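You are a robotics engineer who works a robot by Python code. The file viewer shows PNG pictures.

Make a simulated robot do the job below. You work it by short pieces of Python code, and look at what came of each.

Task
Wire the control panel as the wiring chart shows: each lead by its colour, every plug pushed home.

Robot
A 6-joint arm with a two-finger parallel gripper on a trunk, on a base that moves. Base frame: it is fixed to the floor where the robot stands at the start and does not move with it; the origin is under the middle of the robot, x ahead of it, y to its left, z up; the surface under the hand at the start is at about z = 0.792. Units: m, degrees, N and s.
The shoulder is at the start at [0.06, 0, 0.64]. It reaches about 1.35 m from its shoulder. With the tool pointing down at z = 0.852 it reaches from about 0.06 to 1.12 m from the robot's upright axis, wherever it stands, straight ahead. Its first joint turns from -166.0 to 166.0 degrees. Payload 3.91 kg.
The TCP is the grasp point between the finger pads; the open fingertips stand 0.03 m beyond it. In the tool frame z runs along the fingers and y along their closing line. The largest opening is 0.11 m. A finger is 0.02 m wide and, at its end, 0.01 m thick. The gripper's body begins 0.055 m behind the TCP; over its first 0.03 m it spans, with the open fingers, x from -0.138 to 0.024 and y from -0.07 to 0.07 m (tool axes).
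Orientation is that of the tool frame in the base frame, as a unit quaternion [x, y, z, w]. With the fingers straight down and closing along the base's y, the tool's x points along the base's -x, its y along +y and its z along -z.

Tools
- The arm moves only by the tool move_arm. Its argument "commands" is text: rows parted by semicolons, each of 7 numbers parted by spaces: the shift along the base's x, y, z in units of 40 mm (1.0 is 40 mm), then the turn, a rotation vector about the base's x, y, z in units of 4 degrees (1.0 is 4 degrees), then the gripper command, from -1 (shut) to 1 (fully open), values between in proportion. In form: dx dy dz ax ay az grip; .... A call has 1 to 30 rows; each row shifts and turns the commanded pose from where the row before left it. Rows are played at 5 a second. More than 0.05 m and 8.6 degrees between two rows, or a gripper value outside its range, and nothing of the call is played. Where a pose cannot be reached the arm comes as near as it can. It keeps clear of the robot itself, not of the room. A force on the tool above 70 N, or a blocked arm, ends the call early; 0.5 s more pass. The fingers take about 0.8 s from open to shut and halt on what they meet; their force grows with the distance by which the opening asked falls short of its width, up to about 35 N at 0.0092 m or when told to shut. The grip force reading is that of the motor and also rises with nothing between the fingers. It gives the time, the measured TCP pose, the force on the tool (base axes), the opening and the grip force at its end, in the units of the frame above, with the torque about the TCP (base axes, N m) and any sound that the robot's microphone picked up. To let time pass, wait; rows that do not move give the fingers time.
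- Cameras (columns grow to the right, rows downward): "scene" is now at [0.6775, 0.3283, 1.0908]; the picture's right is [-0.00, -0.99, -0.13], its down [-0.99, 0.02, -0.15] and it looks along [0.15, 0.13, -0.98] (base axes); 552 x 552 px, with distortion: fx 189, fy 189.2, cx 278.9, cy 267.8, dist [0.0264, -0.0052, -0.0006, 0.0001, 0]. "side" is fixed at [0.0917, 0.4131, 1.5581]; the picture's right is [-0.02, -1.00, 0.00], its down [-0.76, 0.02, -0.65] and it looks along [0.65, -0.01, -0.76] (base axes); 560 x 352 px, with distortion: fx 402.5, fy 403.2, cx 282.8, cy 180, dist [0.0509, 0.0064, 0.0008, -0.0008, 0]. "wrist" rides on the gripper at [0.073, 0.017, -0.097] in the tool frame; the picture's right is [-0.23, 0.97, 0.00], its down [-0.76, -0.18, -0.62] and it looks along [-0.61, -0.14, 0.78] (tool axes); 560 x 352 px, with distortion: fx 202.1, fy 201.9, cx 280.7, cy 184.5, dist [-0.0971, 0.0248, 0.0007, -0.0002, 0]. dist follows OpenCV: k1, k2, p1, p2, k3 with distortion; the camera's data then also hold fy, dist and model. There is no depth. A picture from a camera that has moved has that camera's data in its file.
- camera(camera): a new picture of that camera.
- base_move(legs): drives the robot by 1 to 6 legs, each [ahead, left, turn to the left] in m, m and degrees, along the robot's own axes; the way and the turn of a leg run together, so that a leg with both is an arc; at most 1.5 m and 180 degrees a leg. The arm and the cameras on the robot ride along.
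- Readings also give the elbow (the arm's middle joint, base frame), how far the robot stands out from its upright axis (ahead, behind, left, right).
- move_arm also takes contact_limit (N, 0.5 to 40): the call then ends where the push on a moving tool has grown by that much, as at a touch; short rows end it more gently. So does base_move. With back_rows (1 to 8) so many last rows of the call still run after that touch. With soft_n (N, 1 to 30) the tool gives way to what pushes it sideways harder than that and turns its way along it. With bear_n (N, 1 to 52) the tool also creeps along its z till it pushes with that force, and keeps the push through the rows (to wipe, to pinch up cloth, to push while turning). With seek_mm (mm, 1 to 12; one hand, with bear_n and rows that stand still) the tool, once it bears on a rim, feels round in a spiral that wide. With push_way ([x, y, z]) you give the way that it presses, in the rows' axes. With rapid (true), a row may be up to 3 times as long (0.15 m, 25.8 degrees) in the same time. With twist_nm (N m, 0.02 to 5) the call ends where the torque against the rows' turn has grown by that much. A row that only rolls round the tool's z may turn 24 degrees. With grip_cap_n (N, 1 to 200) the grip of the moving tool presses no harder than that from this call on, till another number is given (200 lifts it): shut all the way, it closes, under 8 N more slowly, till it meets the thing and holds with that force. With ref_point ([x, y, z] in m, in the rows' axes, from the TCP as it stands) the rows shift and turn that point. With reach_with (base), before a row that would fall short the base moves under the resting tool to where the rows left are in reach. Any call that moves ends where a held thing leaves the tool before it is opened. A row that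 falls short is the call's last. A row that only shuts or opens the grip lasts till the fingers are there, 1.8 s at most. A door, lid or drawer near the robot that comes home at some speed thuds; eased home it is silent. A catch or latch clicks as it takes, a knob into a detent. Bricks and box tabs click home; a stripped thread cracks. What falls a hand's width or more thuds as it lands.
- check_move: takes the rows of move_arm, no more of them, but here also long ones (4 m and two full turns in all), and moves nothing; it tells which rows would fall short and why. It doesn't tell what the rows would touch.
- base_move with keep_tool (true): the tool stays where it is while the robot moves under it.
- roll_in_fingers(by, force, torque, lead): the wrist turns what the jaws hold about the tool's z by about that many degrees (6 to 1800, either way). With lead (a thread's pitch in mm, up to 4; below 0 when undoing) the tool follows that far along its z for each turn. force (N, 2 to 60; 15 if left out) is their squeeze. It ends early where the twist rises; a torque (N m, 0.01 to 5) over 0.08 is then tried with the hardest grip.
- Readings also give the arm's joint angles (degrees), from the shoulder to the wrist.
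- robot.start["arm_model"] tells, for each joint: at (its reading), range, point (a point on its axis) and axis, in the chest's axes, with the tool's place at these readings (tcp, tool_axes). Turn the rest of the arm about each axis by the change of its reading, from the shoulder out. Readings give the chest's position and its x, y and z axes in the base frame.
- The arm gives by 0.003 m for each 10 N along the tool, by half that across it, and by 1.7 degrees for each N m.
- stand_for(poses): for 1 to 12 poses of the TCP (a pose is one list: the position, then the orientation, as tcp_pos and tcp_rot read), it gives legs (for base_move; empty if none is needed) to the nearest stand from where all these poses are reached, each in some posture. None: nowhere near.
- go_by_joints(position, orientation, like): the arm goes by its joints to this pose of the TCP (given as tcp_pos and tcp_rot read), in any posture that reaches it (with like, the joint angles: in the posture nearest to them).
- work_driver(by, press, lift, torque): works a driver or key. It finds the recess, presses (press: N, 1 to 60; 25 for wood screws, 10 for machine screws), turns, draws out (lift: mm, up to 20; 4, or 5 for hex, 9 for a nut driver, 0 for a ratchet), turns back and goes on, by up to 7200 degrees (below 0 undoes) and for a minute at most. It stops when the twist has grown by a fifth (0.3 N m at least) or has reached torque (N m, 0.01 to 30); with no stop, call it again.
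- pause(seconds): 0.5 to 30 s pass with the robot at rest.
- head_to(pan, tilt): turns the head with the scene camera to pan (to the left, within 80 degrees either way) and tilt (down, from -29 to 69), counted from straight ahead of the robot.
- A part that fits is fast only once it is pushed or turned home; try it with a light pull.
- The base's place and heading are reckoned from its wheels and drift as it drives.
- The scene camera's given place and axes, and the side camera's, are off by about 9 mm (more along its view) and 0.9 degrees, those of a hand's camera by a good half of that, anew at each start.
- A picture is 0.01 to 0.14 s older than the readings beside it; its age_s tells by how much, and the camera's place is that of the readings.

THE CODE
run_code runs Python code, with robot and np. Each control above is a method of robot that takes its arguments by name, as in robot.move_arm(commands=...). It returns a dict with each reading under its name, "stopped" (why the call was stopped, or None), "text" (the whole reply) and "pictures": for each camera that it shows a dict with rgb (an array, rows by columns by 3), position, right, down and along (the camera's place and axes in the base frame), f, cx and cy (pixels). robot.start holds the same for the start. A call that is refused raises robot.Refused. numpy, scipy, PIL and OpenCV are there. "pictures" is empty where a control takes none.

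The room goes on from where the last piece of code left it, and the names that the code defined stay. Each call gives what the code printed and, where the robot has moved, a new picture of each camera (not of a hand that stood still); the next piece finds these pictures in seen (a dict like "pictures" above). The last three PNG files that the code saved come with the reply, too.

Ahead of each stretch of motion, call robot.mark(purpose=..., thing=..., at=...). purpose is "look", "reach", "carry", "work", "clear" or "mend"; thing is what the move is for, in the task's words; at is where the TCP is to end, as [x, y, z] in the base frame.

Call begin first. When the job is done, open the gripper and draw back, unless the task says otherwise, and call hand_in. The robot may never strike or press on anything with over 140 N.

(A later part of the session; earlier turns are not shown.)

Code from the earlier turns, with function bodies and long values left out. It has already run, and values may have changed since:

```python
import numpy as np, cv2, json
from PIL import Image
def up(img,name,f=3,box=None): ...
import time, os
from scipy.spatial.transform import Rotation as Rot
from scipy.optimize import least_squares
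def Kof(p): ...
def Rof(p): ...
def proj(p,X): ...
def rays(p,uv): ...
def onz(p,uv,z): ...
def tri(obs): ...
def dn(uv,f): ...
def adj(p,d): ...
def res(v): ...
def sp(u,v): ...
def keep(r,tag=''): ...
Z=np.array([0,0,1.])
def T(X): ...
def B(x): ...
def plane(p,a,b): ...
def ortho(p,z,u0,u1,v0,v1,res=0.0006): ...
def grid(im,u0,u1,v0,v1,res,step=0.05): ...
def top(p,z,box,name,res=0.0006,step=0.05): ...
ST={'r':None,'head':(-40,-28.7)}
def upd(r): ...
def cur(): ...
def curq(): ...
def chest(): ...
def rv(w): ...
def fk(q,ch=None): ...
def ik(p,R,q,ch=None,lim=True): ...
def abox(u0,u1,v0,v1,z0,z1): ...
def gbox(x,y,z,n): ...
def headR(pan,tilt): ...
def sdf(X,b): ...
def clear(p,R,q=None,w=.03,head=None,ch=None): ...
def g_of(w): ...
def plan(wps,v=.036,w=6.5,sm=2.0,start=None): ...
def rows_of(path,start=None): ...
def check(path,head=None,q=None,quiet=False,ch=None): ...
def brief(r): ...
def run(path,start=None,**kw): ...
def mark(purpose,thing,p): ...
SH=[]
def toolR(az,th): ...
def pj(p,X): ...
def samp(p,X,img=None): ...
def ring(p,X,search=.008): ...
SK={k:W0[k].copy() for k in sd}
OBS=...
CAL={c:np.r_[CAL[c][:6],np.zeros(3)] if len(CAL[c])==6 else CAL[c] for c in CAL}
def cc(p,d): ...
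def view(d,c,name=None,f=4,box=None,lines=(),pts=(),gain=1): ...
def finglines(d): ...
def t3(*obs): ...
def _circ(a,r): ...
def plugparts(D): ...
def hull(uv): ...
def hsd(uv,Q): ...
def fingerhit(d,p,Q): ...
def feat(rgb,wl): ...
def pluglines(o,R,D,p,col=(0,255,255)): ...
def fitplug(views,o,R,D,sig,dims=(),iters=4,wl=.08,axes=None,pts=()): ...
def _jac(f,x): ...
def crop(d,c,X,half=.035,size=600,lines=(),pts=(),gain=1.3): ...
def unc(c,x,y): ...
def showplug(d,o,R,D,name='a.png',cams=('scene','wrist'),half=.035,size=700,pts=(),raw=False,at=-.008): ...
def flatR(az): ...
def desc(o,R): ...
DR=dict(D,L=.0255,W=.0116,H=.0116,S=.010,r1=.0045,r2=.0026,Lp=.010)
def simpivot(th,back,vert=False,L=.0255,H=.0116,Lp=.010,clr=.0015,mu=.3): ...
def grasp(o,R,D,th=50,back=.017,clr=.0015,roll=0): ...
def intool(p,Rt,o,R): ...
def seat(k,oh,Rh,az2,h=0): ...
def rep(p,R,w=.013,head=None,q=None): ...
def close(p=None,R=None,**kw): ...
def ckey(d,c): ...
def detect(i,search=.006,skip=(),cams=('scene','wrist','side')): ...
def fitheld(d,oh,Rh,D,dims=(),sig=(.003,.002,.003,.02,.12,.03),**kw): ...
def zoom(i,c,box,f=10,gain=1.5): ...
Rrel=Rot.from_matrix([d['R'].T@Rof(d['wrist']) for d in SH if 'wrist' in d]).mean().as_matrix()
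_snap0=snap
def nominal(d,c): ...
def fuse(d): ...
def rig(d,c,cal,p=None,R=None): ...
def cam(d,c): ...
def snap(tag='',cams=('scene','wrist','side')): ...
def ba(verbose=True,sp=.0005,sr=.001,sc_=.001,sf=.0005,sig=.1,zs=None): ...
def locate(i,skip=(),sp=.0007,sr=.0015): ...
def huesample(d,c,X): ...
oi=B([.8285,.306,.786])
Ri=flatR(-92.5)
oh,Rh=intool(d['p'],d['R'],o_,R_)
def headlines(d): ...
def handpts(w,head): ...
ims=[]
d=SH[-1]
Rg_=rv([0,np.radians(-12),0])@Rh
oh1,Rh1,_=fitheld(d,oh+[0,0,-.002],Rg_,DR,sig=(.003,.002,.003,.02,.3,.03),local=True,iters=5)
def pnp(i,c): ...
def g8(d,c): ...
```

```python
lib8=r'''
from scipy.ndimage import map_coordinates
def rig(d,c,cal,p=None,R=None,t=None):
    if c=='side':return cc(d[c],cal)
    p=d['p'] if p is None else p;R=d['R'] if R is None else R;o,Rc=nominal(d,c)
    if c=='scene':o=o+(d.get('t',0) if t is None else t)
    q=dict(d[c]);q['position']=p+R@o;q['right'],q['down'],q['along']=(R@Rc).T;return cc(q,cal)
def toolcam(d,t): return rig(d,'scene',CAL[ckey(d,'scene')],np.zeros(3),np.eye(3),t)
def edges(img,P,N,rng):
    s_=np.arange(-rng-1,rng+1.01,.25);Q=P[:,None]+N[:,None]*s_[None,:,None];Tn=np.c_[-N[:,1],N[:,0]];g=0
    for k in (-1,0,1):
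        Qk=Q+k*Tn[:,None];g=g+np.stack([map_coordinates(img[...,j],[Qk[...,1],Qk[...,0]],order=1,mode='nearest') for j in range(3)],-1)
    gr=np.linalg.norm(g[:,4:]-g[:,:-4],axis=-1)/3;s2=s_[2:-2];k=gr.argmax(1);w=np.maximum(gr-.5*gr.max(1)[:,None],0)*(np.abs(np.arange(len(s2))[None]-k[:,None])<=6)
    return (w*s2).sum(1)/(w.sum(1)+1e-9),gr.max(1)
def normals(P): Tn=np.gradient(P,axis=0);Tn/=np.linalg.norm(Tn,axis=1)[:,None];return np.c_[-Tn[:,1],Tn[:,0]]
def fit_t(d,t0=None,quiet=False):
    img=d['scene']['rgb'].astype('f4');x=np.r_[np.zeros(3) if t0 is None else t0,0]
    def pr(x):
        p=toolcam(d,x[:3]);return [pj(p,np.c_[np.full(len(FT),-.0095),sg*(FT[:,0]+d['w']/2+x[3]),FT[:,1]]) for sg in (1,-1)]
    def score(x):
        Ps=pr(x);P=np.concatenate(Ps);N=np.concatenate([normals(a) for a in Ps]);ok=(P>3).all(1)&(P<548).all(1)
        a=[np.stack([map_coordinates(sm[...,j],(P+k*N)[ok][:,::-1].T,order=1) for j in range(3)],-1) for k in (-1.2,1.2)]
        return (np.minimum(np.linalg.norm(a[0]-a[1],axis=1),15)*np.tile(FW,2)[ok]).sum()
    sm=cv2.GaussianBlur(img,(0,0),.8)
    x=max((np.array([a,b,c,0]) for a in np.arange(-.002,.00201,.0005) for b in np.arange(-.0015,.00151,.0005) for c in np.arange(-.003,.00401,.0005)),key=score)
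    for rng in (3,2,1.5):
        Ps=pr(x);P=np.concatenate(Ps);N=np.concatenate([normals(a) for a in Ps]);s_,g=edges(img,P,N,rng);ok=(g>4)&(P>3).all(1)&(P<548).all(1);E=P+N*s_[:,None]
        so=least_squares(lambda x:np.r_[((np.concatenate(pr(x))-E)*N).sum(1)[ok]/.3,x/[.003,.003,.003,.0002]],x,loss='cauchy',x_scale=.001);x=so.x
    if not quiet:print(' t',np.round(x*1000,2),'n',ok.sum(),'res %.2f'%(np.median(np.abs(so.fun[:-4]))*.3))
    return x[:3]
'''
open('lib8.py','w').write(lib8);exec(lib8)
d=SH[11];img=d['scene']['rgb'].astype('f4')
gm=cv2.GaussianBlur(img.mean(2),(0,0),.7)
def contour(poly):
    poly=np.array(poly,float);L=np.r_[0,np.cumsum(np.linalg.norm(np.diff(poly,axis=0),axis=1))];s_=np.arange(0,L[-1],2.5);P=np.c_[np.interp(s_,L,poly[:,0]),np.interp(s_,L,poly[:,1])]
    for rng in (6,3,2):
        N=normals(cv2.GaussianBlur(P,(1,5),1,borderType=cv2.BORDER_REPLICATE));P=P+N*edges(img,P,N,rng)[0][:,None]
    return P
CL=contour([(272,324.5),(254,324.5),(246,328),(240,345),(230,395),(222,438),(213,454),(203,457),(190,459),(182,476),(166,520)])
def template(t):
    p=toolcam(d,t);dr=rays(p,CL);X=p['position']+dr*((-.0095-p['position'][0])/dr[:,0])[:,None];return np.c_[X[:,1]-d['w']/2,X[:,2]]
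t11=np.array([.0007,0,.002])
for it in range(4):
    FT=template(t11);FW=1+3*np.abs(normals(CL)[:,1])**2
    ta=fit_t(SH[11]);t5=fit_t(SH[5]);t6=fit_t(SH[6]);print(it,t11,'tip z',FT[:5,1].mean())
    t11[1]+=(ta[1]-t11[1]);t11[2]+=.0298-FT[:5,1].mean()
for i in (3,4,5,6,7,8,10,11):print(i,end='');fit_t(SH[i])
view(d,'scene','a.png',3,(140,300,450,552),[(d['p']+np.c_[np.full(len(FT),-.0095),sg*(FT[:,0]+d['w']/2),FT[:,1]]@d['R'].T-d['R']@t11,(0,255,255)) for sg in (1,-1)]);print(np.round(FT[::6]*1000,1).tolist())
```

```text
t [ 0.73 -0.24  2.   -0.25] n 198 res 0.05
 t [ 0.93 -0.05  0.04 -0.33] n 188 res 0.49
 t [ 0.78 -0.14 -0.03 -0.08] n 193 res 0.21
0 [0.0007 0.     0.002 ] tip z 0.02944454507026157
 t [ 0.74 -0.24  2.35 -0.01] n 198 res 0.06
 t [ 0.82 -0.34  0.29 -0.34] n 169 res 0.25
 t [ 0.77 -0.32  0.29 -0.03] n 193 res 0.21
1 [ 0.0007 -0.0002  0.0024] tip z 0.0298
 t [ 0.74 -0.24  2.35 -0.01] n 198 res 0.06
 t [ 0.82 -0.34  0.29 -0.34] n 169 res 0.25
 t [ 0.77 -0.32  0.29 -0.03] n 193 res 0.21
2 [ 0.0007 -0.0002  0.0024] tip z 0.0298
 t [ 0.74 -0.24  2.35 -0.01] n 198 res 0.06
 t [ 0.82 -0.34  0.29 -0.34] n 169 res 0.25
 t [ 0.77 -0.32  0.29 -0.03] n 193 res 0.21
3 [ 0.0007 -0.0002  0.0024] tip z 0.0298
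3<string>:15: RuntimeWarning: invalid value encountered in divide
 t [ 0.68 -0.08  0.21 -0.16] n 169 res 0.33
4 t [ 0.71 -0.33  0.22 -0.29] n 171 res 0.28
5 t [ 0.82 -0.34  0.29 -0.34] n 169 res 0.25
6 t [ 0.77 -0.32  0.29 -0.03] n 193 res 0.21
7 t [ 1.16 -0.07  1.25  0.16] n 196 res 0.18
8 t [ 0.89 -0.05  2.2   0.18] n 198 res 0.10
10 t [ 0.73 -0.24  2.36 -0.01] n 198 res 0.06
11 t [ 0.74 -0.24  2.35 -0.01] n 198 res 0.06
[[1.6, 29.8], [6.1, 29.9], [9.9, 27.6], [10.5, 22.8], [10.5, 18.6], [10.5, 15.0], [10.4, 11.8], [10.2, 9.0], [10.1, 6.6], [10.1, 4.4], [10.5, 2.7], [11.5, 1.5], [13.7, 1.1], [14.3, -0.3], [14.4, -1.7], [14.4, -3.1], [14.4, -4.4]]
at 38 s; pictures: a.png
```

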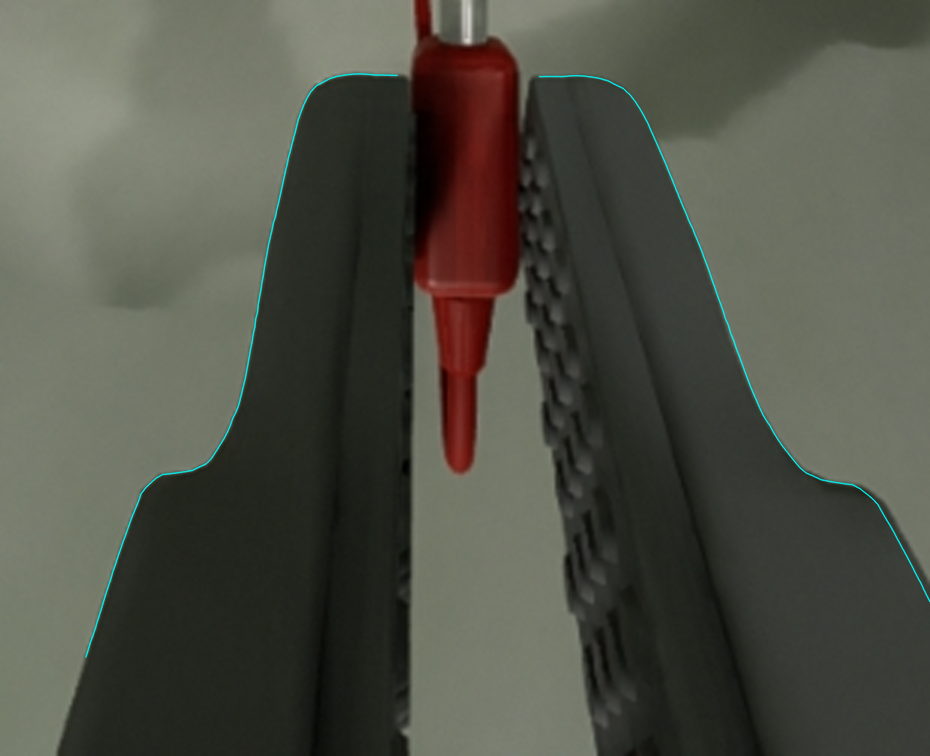

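```python
CALT={k:CAL[k].copy() for k in CAL};TREF=np.array([.00075,-.0003,.00025])
def toolcam(d,t): return rig(d,'scene',CALT.get(ckey(d,'scene'),CALT['scene']),np.zeros(3),np.eye(3),t)
def normals(P): Tn=np.gradient(P,axis=0);Tn/=np.linalg.norm(Tn,axis=1)[:,None]+1e-9;return np.c_[-Tn[:,1],Tn[:,0]]
for i in range(3,12):SH[i]['t']=fit_t(SH[i],quiet=True)-TREF
def snap(tag='',cams=('scene','wrist','side')):
    d=_snap0(tag,cams);fuse(d)
    if 'scene' in d and abs(d['head'][0])<5 and d['head'][1]>20:d['t']=fit_t(d)-TREF
    return d
for key in [k for k in OBS if (k[0]<3 and k[1]=='scene') or k[0] in (1,10)]:del OBS[key]
ba(True)
for k in ('d12V','s12V','cGRIP','BASE'):print(k,T(SK[k]))
for i in (3,4,5,6):
    d=SH[i];o_,R_,D_=fitplug([(d,'scene'),(d,'wrist')],oi,Ri,DR,[.003,.003,.003,.02,.02,.05],dims=('L','W','H'),local=True);desc(o_,R_);print({k:round(D_[k],4) for k in ('L','W','H')})
for i in (6,7,9,11):
    d=SH[i];oh1,Rh1,_=fitheld(d,oh+[0,0,-.001],rv([0,np.radians(-6),0])@Rh,DR,sig=(.003,.002,.003,.02,.3,.03),local=True,iters=5)
showplug(d,d['p']+d['R']@oh1,d['R']@Rh1,DR,size=600,half=.028,at=-.012)
```

```text
scene [-4.7 -5.3 14.8 -5.7 -2.7 -5.9 -0.9 -0.3  0. ] +- [0.1 0.2 0.4 0.9 0.8 1.2]
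scene0_25 [-4.3 -5.2 15.3 -5.  -2.2 -5.9 -0.9 -0.3  0. ] +- [0.1 0.2 0.4 1.  0.9 1.3]
side [-4.1  2.7 -2.9 -0.4 -1.5 -8.5  0.2 -0.1 -0. ] +- [1.5 1.6 1.4 1.8 1.7 1. ]
wrist [-4.4  5.1 10.8 -1.3 -9.4  0.7 -1.6 -2.3  0.3] +- [0.2 0.3 0.4 1.3 1.2 1. ]
finger [0.0008 0.0096 0.0299] zs 0.8135039634101394 0.0005281499026920844 cost 70.35864883186069
0 wrist 19 rms 0.05 max 0.14 [ 0.9  0.4  0.4  0.5 -0.5  0.7]
0 side 20 rms 0.04 max 0.11 [ 0.9  0.4  0.4  0.5 -0.5  0.7]
3 scene 15 rms 0.29 max 1.53 [-0.3 -0.5  0.1 -1.1  0.9  0.5]
3 wrist 4 rms 0.08 max 0.16 [-0.3 -0.5  0.1 -1.1  0.9  0.5]
7 scene 13 rms 0.05 max 0.12 [-0.3  0.3 -0.3  0.7  0.  -0.7]
7 wrist 11 rms 0.06 max 0.15 [-0.3  0.3 -0.3  0.7  0.  -0.7]
8 scene 3 rms 0.05 max 0.09 [-0.2 -0.1  0.  -0.1  0.4 -0.2]
8 wrist 5 rms 0.07 max 0.15 [-0.2 -0.1  0.  -0.1  0.4 -0.2]
11 scene 11 rms 0.04 max 0.12 [ 0.1 -0.2 -0.2  0.8  0.  -0.8]
11 wrist 12 rms 0.07 max 0.21 [ 0.1 -0.2 -0.2  0.8  0.  -0.8]
d12V [ 0.56   -0.0072  0.8135]
s12V [0.5637 0.0689 0.8135]
cGRIP [0.609  0.3047 0.8135]
BASE [0.7106 0.3801 0.8135]
 fit: moved mm [ 0.7 -0.1 -0.4] deg [ 0.1 -0.1  0.3] +- [0.3 0.2 0.5] [1.1 1.  0.6] views 2 rms 0.15
 plug front [0.8283 0.3053 0.7856] az -92.2 pitch 0.1 roll 0.1
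{'L': np.float64(0.026), 'W': np.float64(0.0114), 'H': np.float64(0.0109)}
 fit: moved mm [ 0.7  0.2 -0.1] deg [ 1.2 -1.  -0.7] +- [0.1 0.1 0.3] [0.8 0.8 0.2] views 2 rms 0.11
 plug front [0.8287 0.3053 0.7859] az -93.2 pitch 1.0 roll 1.2
{'L': np.float64(0.0259), 'W': np.float64(0.0121), 'H': np.float64(0.0111)}
 fit: moved mm [-0.1 -0.2 -0. ] deg [-1.6 -0.9 -0.8] +- [0.1 0.1 0.3] [0.9 0.7 0.2] views 2 rms 0.13
 plug front [0.8283 0.3061 0.786 ] az -93.2 pitch 0.9 roll -1.6
{'L': np.float64(0.0259), 'W': np.float64(0.0121), 'H': np.float64(0.011)}
 fit: moved mm [ 0.  -0.8 -0.1] deg [ 0.3 -1.4  0.3] +- [0.1 0.1 0.3] [0.8 0.7 0.2] views 2 rms 0.14
 plug front [0.8277 0.306  0.7859] az -92.2 pitch 1.4 roll 0.3
{'L': np.float64(0.0264), 'W': np.float64(0.0117), 'H': np.float64(0.012)}
 fit: moved mm [ 0.6 -0.2 -0.5] deg [ 0.   5.4 -0.1] +- [0.1 0.1 0.2] [0.6 0.7 0.2] views 2 rms 0.15
 in hand [-5.3 -0.1 39.5] lean 47.7 side 0.4 roll -0.7 tip [-12.   -0.   46.9] {}
 fit: moved mm [-0.6 -0.1  1.4] deg [ -0.1 -18.9   0.6] +- [0.1 0.1 0.3] [0.8 1.  0.3] views 2 rms 0.22
 in hand [-5.6 -0.1 37.3] lean 23.4 side 0.7 roll -0.8 tip [-14.8   0.1  41.2] {}
 fit: moved mm [-0.6  0.2  1.9] deg [  0.3 -18.7   1. ] +- [0.1 0.1 0.3] [0.7 0.9 0.2] views 2 rms 0.27
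 in hand [-6.   0.3 36.9] lean 23.5 side 1.1 roll -1.3 tip [-15.2   0.5  40.9] {}
 fit: moved mm [-0.4 -0.3  1.3] deg [ -0.2 -15.8  -0.1] +- [0.1 0.1 0.3] [0.8 1.  0.2] views 2 rms 0.28
 in hand [-5.7 -0.3 37.5] lean 26.5 side 0.1 roll -0.6 tip [-14.7  -0.3  42. ] {}
at 38 s; pictures: a.png
```

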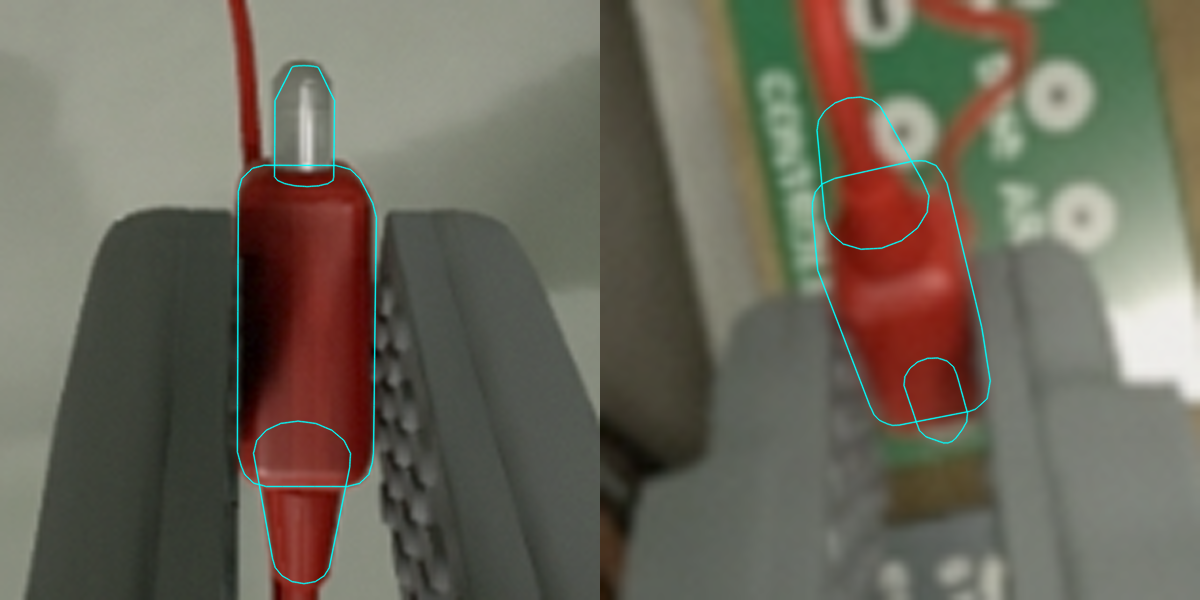

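```python
for i in (4,5,6):
    d=SH[i];o_,R_,D_=fitplug([(d,'scene'),(d,'wrist')],oi,Ri,DR,[.003,.003,.003,.01,.005,.05],dims=('L','W','H','r1','r2','r'),local=True);desc(o_,R_);print({k:round(float(D_[k]),4) for k in ('L','W','H','r1','r2','r')})
for i in (6,7,9,11):
    d=SH[i];oh1,Rh1,D_=fitheld(d,oh+[0,0,-.001],rv([0,np.radians(-10),0])@Rh,DR,dims=('W','r1','r2','L'),sig=(.003,.002,.003,.02,.1,.03),local=True,iters=5)
showplug(d,d['p']+d['R']@oh1,d['R']@Rh1,D_,size=600,half=.028,at=-.012)
```

```text
fit: moved mm [ 0.8  0.1 -0.2] deg [-0.3 -0.1 -0.9] +- [0.1 0.1 0.2] [0.5 0.3 0.2] views 2 rms 0.11
 plug front [0.8286 0.3052 0.7858] az -93.4 pitch 0.1 roll -0.3
{'L': 0.0264, 'W': 0.0123, 'H': 0.0116, 'r1': 0.0041, 'r2': 0.0029, 'r': 0.0032}
 fit: moved mm [ 0.1 -0.2 -0.1] deg [-0.5 -0.1 -0.7] +- [0.1 0.1 0.2] [0.5 0.3 0.2] views 2 rms 0.12
 plug front [0.8283 0.3059 0.7859] az -93.2 pitch 0.1 roll -0.5
{'L': 0.0266, 'W': 0.0123, 'H': 0.0114, 'r1': 0.0041, 'r2': 0.0029, 'r': 0.0032}
 fit: moved mm [-0.1 -0.8 -0.5] deg [ 0.3 -0.2  0.2] +- [0.1 0.1 0.2] [0.5 0.3 0.2] views 2 rms 0.14
 plug front [0.8277 0.3061 0.7855] az -92.3 pitch 0.2 roll 0.3
{'L': 0.0263, 'W': 0.0117, 'H': 0.0125, 'r1': 0.0043, 'r2': 0.003, 'r': 0.0025}
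 fit: moved mm [ 0.7 -0.2 -0.3] deg [-0.1  8.5 -0.1] +- [0.1 0.1 0.2] [0.8 0.8 0.2] views 2 rms 0.13
 in hand [-5.6 -0.1 39.4] lean 46.8 side 0.4 roll -0.6 tip [-12.4  -0.   46.7] {'W': np.float64(0.0117), 'r1': np.float64(0.0044), 'r2': np.float64(0.003), 'L': np.float64(0.0264)}
 fit: moved mm [-0.  -0.2  1.2] deg [-0.5 -6.7 -0.3] +- [0.1 0.1 0.3] [0.9 1.3 0.2] views 2 rms 0.17
 in hand [-5.9 -0.1 37.8] lean 31.6 side 0.0 roll -0.2 tip [-14.4  -0.1  43. ] {'W': np.float64(0.0113), 'r1': np.float64(0.0036), 'r2': np.float64(0.0026), 'L': np.float64(0.025)}
 fit: moved mm [0.1 0.  0.9] deg [-0.4 -3.2 -0.6] +- [0.1 0.1 0.3] [0.8 1.2 0.2] views 2 rms 0.22
 in hand [-5.8  0.1 38. ] lean 35.1 side -0.2 roll -0.3 tip [-14.    0.   43.8] {'W': np.float64(0.0112), 'r1': np.float64(0.0037), 'r2': np.float64(0.0026), 'L': np.float64(0.0245)}
 fit: moved mm [ 0.1 -0.5  0.6] deg [-0.7 -2.2 -1.1] +- [0.1 0.1 0.3] [0.9 1.1 0.2] views 2 rms 0.24
 in hand [-5.6 -0.4 38.4] lean 36.1 side -0.7 roll -0.0 tip [-13.7  -0.5  44.3] {'W': np.float64(0.0113), 'r1': np.float64(0.0038), 'r2': np.float64(0.0022), 'L': np.float64(0.025)}
at 38 s; pictures: a.png
```

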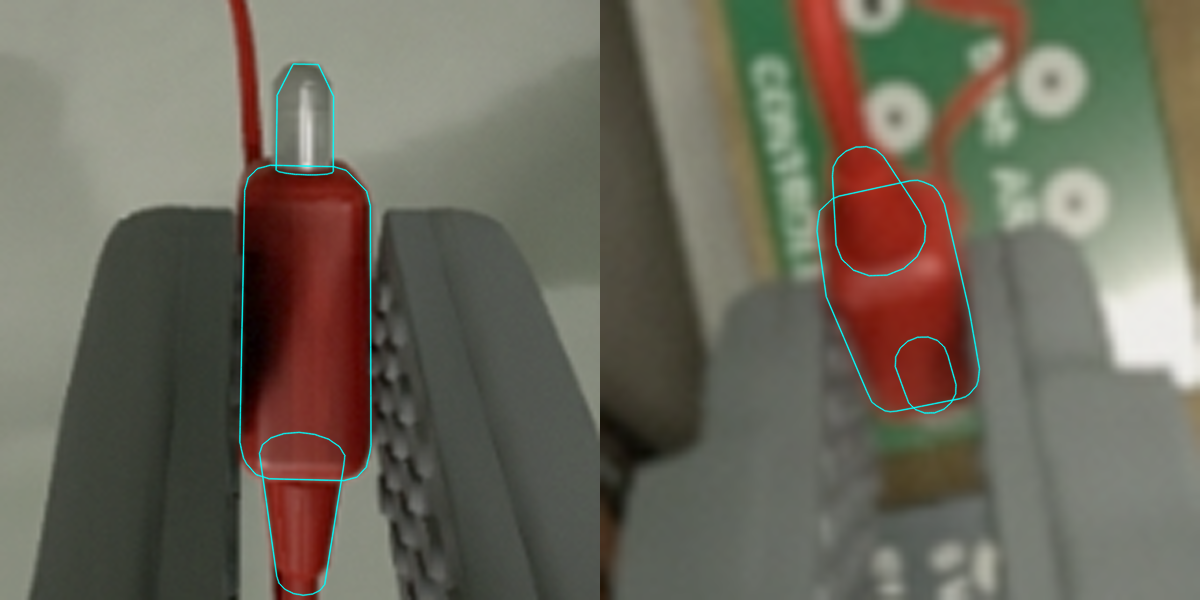

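```python
DR.update(L=.0264,W=.0122,H=.0116,r1=.0041,r2=.0029,r=.003)
def leanR(l): a=np.array([-np.cos(np.radians(l)),0,np.sin(np.radians(l))]);c=np.array([-a[2],0,a[0]]);return np.c_[a,np.cross(c,a),c]
ims=[]
for i in (9,11):
    d=SH[i];row=[crop(d,'side',d['p']+d['R']@[.008,0,.028],.04,470,gain=1.6)]
    for l,o_ in ((27,[-.0057,0,.0375]),(36,[-.0056,0,.0384])):
        row.append(crop(d,'side',d['p']+d['R']@[.008,0,.028],.04,470,pluglines(d['p']+d['R']@o_,d['R']@leanR(l),DR,cam(d,'side'))+[(a,(255,255,0)) for a,b in finglines(d)],gain=1.6))
    ims.append(np.hstack(row))
Image.fromarray(np.vstack(ims)).save('a.png')
for i in (7,9,11):
    d=SH[i];oh1,Rh1,D_=fitheld(d,np.array([-.0057,0,.038]),leanR(33),DR,dims=('W','r1','r2'),sig=(.003,.002,.003,.02,.1,.03),local=True,iters=5)
```

```text
fit: moved mm [ 0.2 -0.1  0.7] deg [ 0.3 -5.4  0.3] +- [0.1 0.1 0.3] [0.9 1.1 0.2] views 2 rms 0.19
 in hand [-6.2 -0.1 37.5] lean 27.6 side 0.3 roll -0.4 tip [-15.1  -0.1  42.2] {'W': np.float64(0.0115), 'r1': np.float64(0.0036), 'r2': np.float64(0.0027)}
 fit: moved mm [0.5 0.  0.4] deg [ 1.1 -2.  -0. ] +- [0.1 0.1 0.3] [0.9 1.1 0.2] views 2 rms 0.25
 in hand [-6.3  0.  37.9] lean 31.0 side -0.0 roll -1.1 tip [-14.9   0.   43.1] {'W': np.float64(0.0112), 'r1': np.float64(0.0036), 'r2': np.float64(0.0027)}
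 fit: moved mm [ 0.5 -0.4 -0.2] deg [ 0.   1.1 -0.6] +- [0.1 0.1 0.3] [0.9 1.1 0.2] views 2 rms 0.26
 in hand [-6.1 -0.4 38.5] lean 34.1 side -0.6 roll -0.0 tip [-14.3  -0.5  44.1] {'W': np.float64(0.0114), 'r1': np.float64(0.0038), 'r2': np.float64(0.0021)}
at 38 s; pictures: a.png
```

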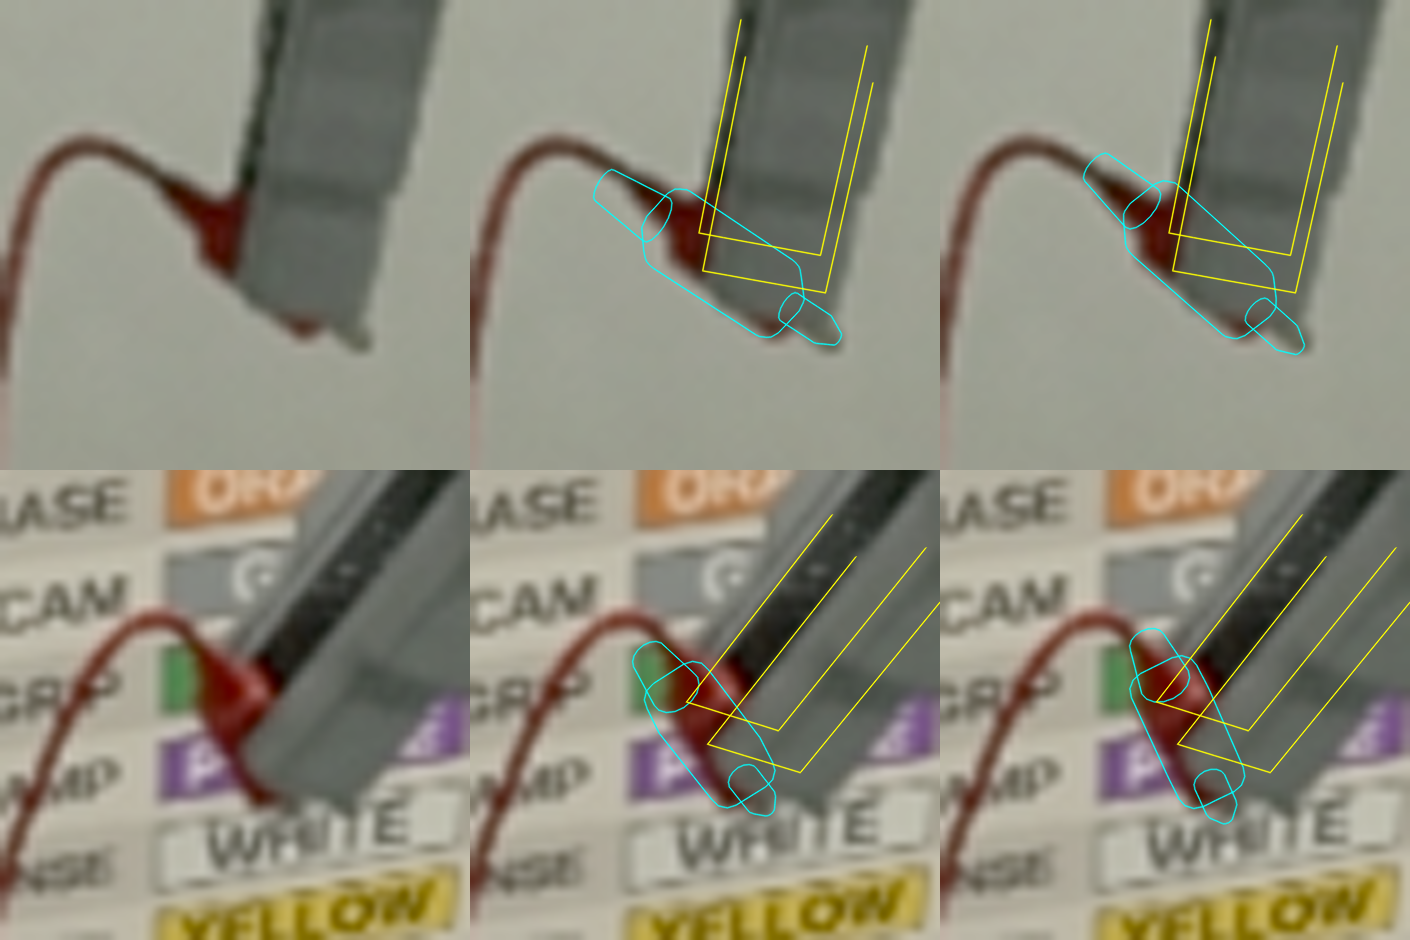

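```python
oh,Rh=np.array([-.0057,0,.0383]),leanR(35)
ps,Rs=seat('d12V',oh,Rh,-90);rep(ps,Rs)
pre=ps+.024*Z
path=plan([(B([.582,.21,1.148]),toolR(-90,-32),-1,.016),(B([.575,.07,1.02]),toolR(-90,-45),-1,.024),(pre+.03*Z,Rs,-1,.024),(pre,Rs,-1,.012)],sm=3);em,wst,_=check(path)
mark('carry','red lead, first plug to DRIVER 12 V',ps)
r=run(path);d=snap('pre d12V');locate(len(SH)-1)
oh1,Rh1,D_=fitheld(d,oh,Rh,DR,dims=('W','r1','r2','L'),sig=(.003,.002,.003,.02,.1,.03),local=True,iters=5)
o_,R_=d['p']+d['R']@oh1,d['R']@Rh1;desc(o_,R_);print('tip - socket',T(o_+R_[:,0]*.01-SK['d12V']))
showplug(d,o_,R_,D_,size=700,half=.04,pts=[(SK['d12V'],(255,255,0))],at=0);view(d,'side','b.png',4,(240,120,560,320));
```

```text
q [  9.   1. 123.  50.  85.  50.] err 0.0000 {'fing': '1 driver', 'body': '40 driver', 'head': '11 board', 'neck': '44 table2'}
25 rows; ikerr 0.0000 q end [  9.   0. 122.  50.  87.  53.] max dq [2. 1. 2. 2. 2. 3.] | J5 [85. 94.]
  clear: {'fing': '25 driver@24', 'head': '27 driver@24'}
t 44.1 tcpT [ 0.5603 -0.0376  0.863 ] F(T) [ 0.  -0.3  0.2] tq [0.02, -0.03, 0.01] w 0.0107 gf 34.5 stop: None
    joints allow a turn about the tool's z of: [120.0, -220.0]
snap 12 pre d12V
 t [ 0.1  -0.24  2.82 -0.  ] n 198 res 0.10
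 rings 2 + 5 bad 0 shift [-0.1 -0.3 -0.5  1.2 -0.  -1.4] res 0.4
 fit: moved mm [-0.1 -0.1  0.9] deg [ 0.4 -5.8  0.2] +- [0.1 0.1 0.3] [0.9 1.2 0.2] views 2 rms 0.25
 in hand [-6.1 -0.1 37.6] lean 29.2 side 0.2 roll -0.4 tip [-14.9  -0.1  42.4] {'W': np.float64(0.0114), 'r1': np.float64(0.0032), 'r2': np.float64(0.0029), 'L': np.float64(0.0255)}
 plug front [ 0.5595 -0.0096  0.8362] az -89.6 pitch -84.3 roll 0.1
tip - socket [-0.0005 -0.0034  0.0127]
at 44 s; pictures: scene, wrist, side, a.png, b.png
```

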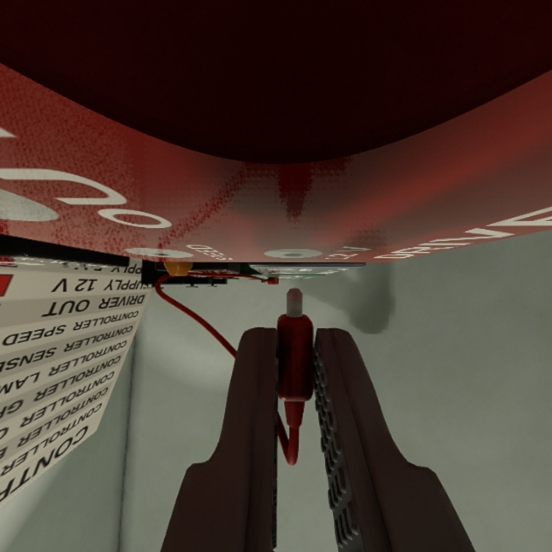

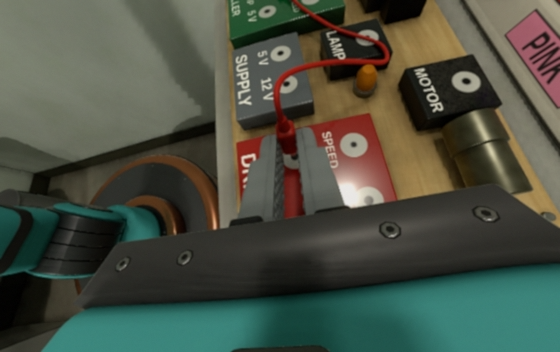

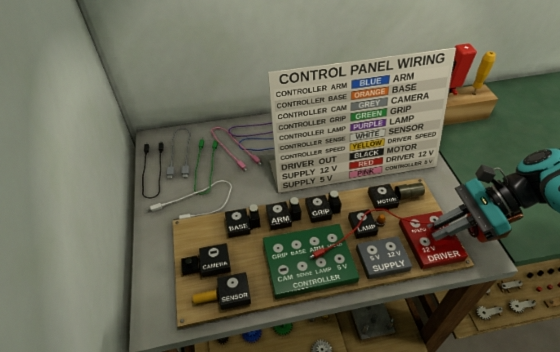

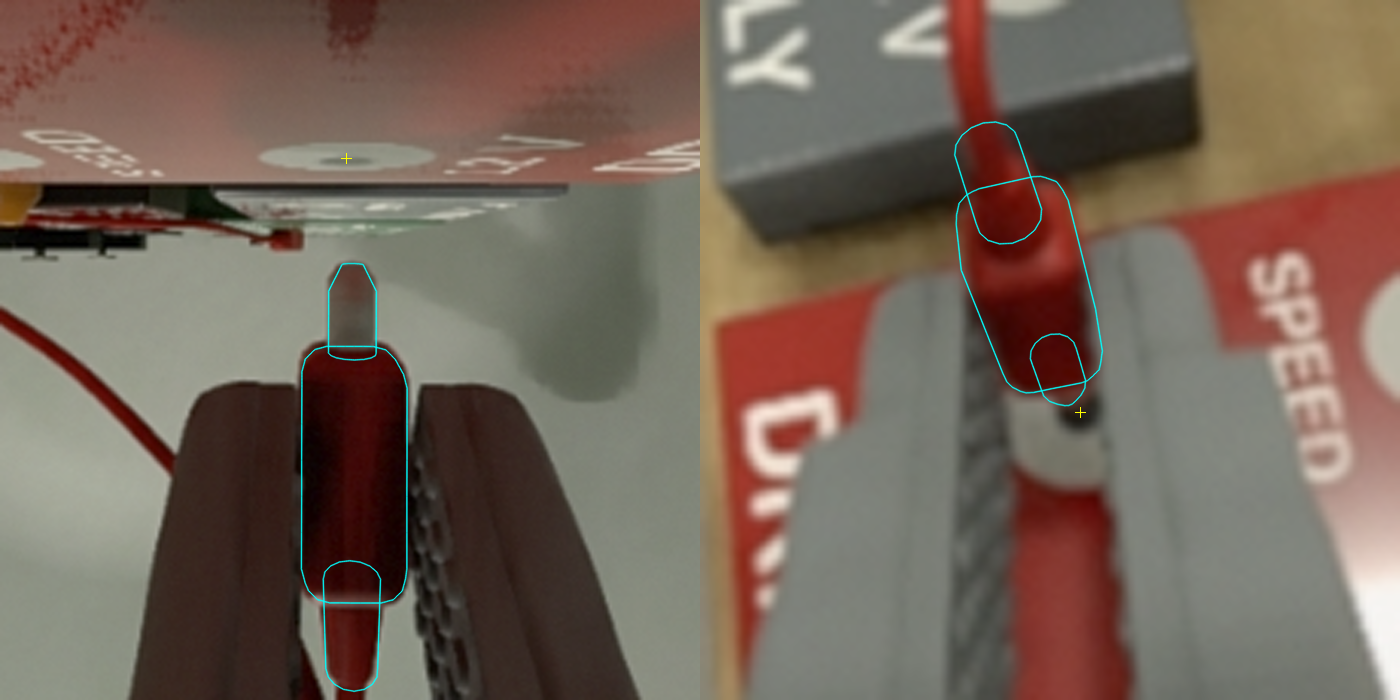

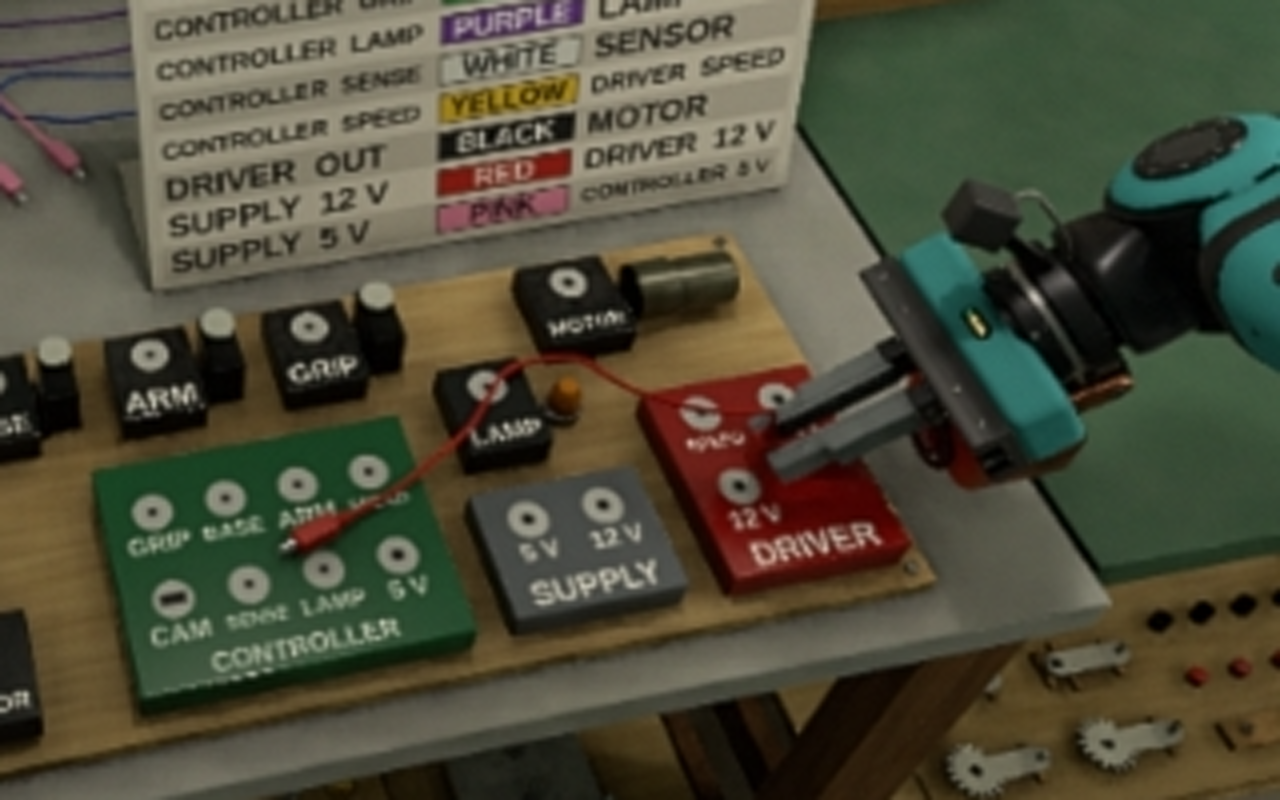

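```python
lib9=r'''
def meas():
    r=ST['r']; return np.array(r['tcp_pos']),Rot.from_quat(r['tcp_rot']).as_matrix()
def cur():
    return ST.get('est') or meas()
def run(path,**kw):
    rs=rows_of(path);k=int(np.ceil(len(rs)/30));n=int(np.ceil(len(rs)/k))
    for i in range(0,len(rs),n):
        r=upd(robot.move_arm(commands='; '.join(rs[i:i+n]),**kw));last=path[min(i+n,len(rs))-1];ST['g']=last[2];ST['est']=(last[0],last[1])
        if r['stopped'] or any(x in kw for x in ('bear_n','soft_n')):ST['est']=None
        if r['stopped']:break
    brief(r);return r
def snap(tag='',cams=('scene','wrist','side'),loc=True):
    p,R=meas();d={'tag':tag,'p':p,'R':R,'head':ST['head'],'w':ST['r']['grip_width'],'r':{k:v for k,v in ST['r'].items() if k!='pictures'},'cmd':ST.get('est')}
    for c in cams:d[c]=robot.camera(camera=c)['pictures'][c]
    SH.append(d);print('snap',len(SH)-1,tag);fuse(d)
    if 'scene' in d and abs(d['head'][0])<5 and d['head'][1]>20:d['t']=fit_t(d)-TREF
    if loc:locate(len(SH)-1,skip=DONE)
    if d['cmd'] is not None:print(' est-cmd (table) mm',np.round(T(d['p']-d['cmd'][0])*1000,1),'deg',np.round(np.degrees(T(Rot.from_matrix(d['R']@d['cmd'][1].T).as_rotvec())),2))
    return d
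def trust(d): ST['est']=(d['p'],d['R'])
DONE=set()
def line(p1,R1=None,g=None,step=.002,start=None):
    p0,R0=start or cur();R1=R0 if R1 is None else R1;g=ST['g'] if g is None else g
    n=max(1,int(np.ceil(max(np.linalg.norm(p1-p0)/step,np.degrees(Rot.from_matrix(R1@R0.T).magnitude())/3)-1e-6)));w=Rot.from_matrix(R1@R0.T).as_rotvec()
    return [(p0+(p1-p0)*k/n,rv(w*k/n)@R0,g) for k in range(1,n+1)]
def brief(r):
    print('t',r['time_s'],'tcpT',T(r['tcp_pos']),'F(T)',np.round(T(r['wrist_force']),1),'tq',r['wrist_torque'],'w',r['grip_width'],'gf',r['grip_force'],'stop:',r['stopped'])
    known=('time_s','tcp_pos','tcp_rot','wrist_force:','wrist_torque','grip_width','grip_force','joint angles','elbow','robot x','stands out','chest','head pan','joints allow')
    for l in r['text'].split('\n'):
        if not l.startswith(known) and l!=r['stopped']:print('   ',l)
'''
open('lib9.py','w').write(lib9);exec(lib9)
trust(d)
oh,Rh=np.array([-.0058,-.0001,.0380]),leanR(34)
ps,Rs=seat('d12V',oh,Rh,-90);print('shift',T(ps-cur()[0]))
mark('work','red plug into DRIVER 12 V',ps)
a=line(ps+.014*Z,Rs,step=.003);path=a+line(ps+.003*Z,step=.0015,start=a[-1][:2])
r=run(path,contact_limit=4)
d=snap('touch d12V');o_,R_=d['p']+d['R']@oh,d['R']@Rh;print('front above socket',T(o_-SK['d12V']))
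showplug(d,o_,R_,DR,size=600,half=.04,at=0,raw=True)
```

```text
shift [ 0.0005  0.0014 -0.0231]
t 46.7 tcpT [ 0.5603 -0.0347  0.8478] F(T) [ 0.2  1.8 -0.9] tq [0.05, 0.02, -0.03] w 0.0107 gf 34.8 stop: stopped in row 11: the force on the tool changed by as much as was asked; the commanded pose now lies on the row's line, as far along as the tool got
snap 13 touch d12V
 t [ 0.14 -0.25  2.85 -0.03] n 175 res 0.11
 rings 0 + 4 bad 0 shift [ 0.3 -0.2 -0.3  0.3  0.1 -0.5] res 0.4
front above socket [-0.0001  0.0009  0.0079]
at 47 s; pictures: scene, wrist, side, a.png
```

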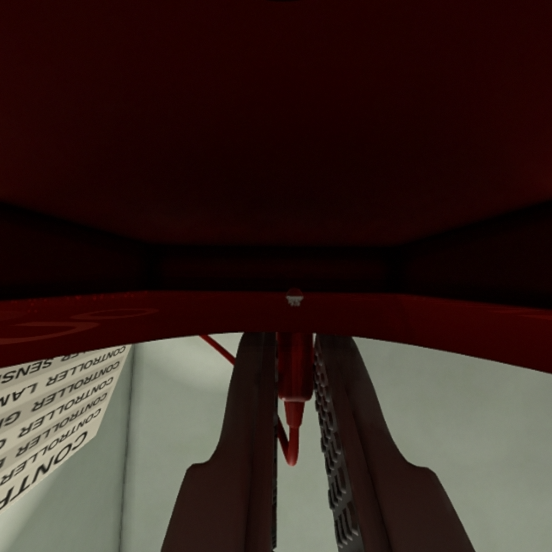

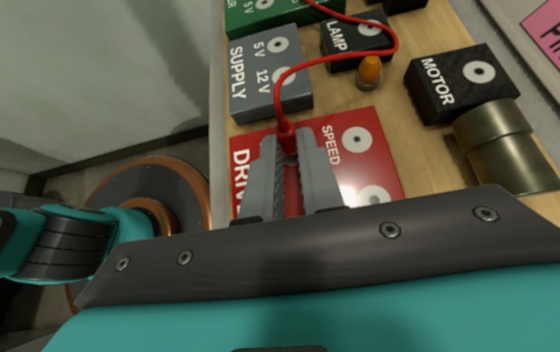

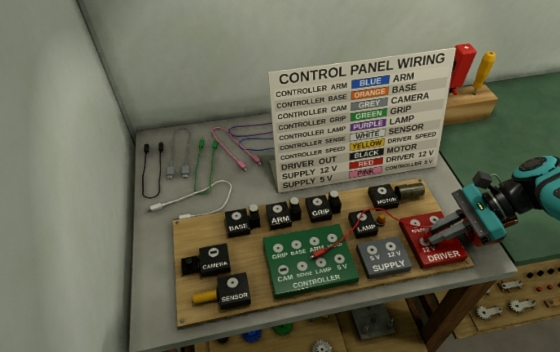

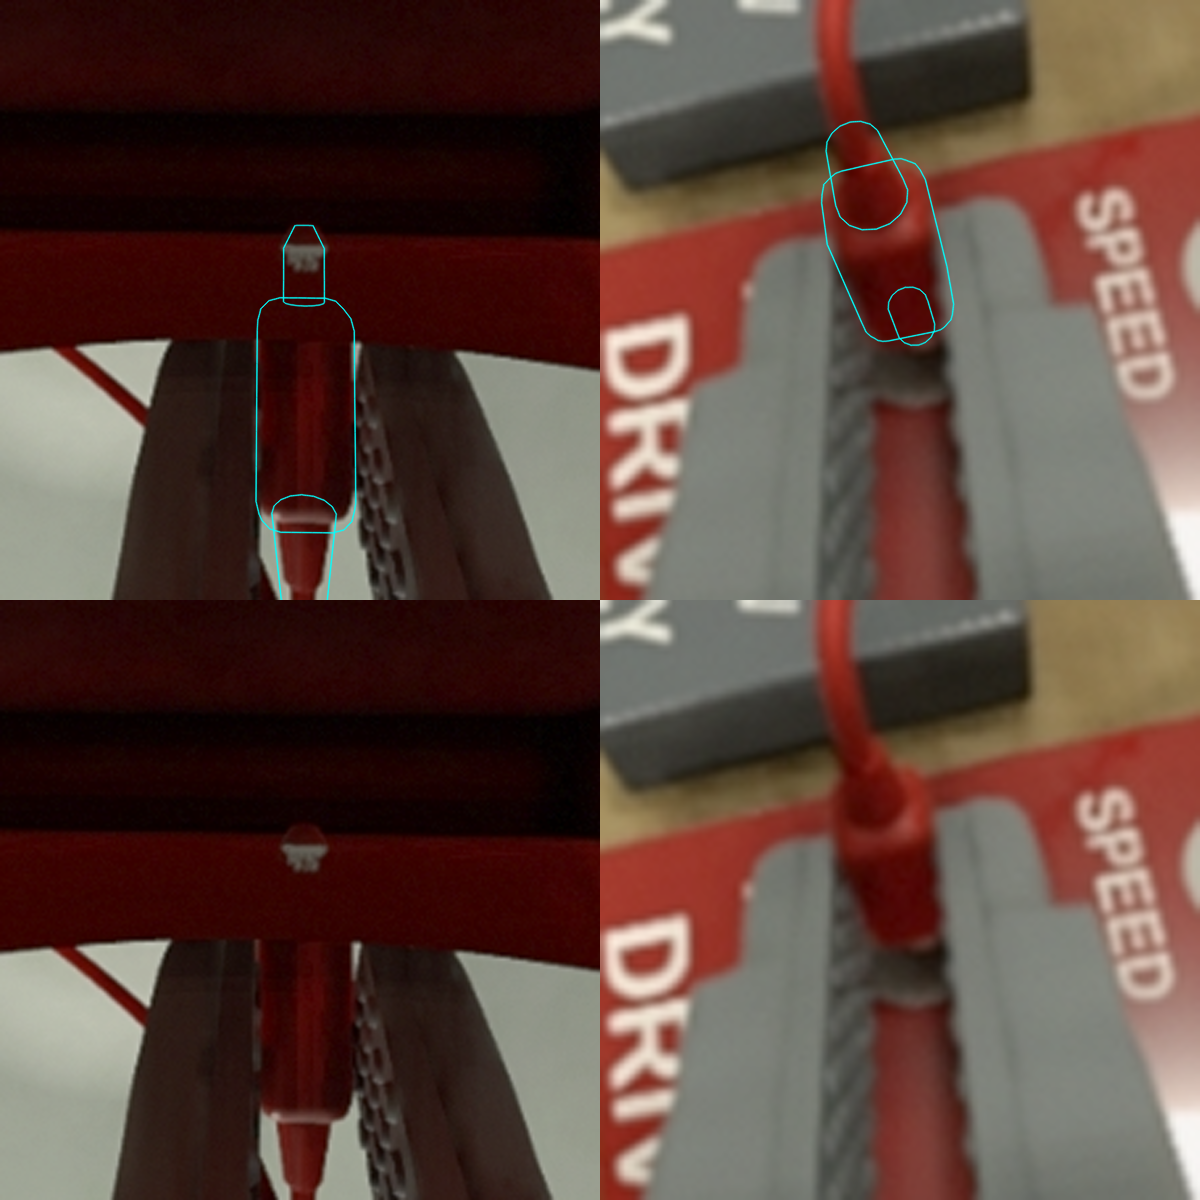

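```python
def step(dx,hold=2,**kw):
    p,R=cur();p1=p+B(dx);path=line(p1,step=.0015)+[(p1,R,ST['g'])]*hold
    return run(path,**kw)
def mf(r):
    m=r.get('mean force');return T(m if m is not None else r['wrist_force'])
trust(d)
for k in range(4):
    r=step([0,.0005 if k==0 else 0,-.002],hold=3,contact_limit=14);F=mf(r);print('   F',np.round(F,1),'front h %.1f'%((meas()[0]+meas()[1]@oh-SK['d12V'])[2]*1000))
    if r['stopped'] or F[2]>12 or np.linalg.norm(F[:2])>5:break
d=snap('push d12V');o_,R_=d['p']+d['R']@oh,d['R']@Rh;print('front above socket',T(o_-SK['d12V']))
showplug(d,o_,R_,DR,cams=('wrist','side'),size=600,half=.04,at=0,raw=True)
```

```text
t 47.9 tcpT [ 0.5606 -0.0348  0.8476] F(T) [-2.6  2.5  3.6] tq [0.14, 0.13, 0.08] w 0.0107 gf 35.4 stop: None
    mean force: [-3.14, 0.71, 3.39]
   F [-2.9  1.3  3.4] front h 8.1
t 49.1 tcpT [ 0.5606 -0.0347  0.8463] F(T) [-3.8  1.7  6.3] tq [0.19, 0.2, 0.1] w 0.0107 gf 34.5 stop: None
    mean force: [-3.73, 0.44, 6.35]
   F [-3.6  1.2  6.4] front h 6.9
t 50.3 tcpT [ 0.5602 -0.0346  0.8451] F(T) [-4.   1.9  9.3] tq [0.3, 0.23, 0.1] w 0.0107 gf 35.0 stop: None
    mean force: [-4.0, 1.23, 9.17]
   F [-3.7  2.   9.2] front h 5.9
t 51.5 tcpT [ 0.5608 -0.0341  0.8429] F(T) [-4.2 -0.7  8.1] tq [0.21, 0.18, 0.11] w 0.0107 gf 35.1 stop: None
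    mean force: [-3.67, -0.46, 8.0]
   F [-3.7  0.3  8. ] front h 3.5
snap 14 push d12V
 t [ 0.21 -0.04  2.91  0.13] n 115 res 0.11
 rings 0 + 3 bad 0 shift [-0.5 -0.3 -0.3  0.3  1.1 -1.1] res 0.3
 est-cmd (table) mm [ 0.5 -0.8  3. ] deg [0.5  0.3  0.32]
front above socket [0.0001 0.0008 0.0032]
at 52 s; pictures: scene, wrist, side, a.png
```

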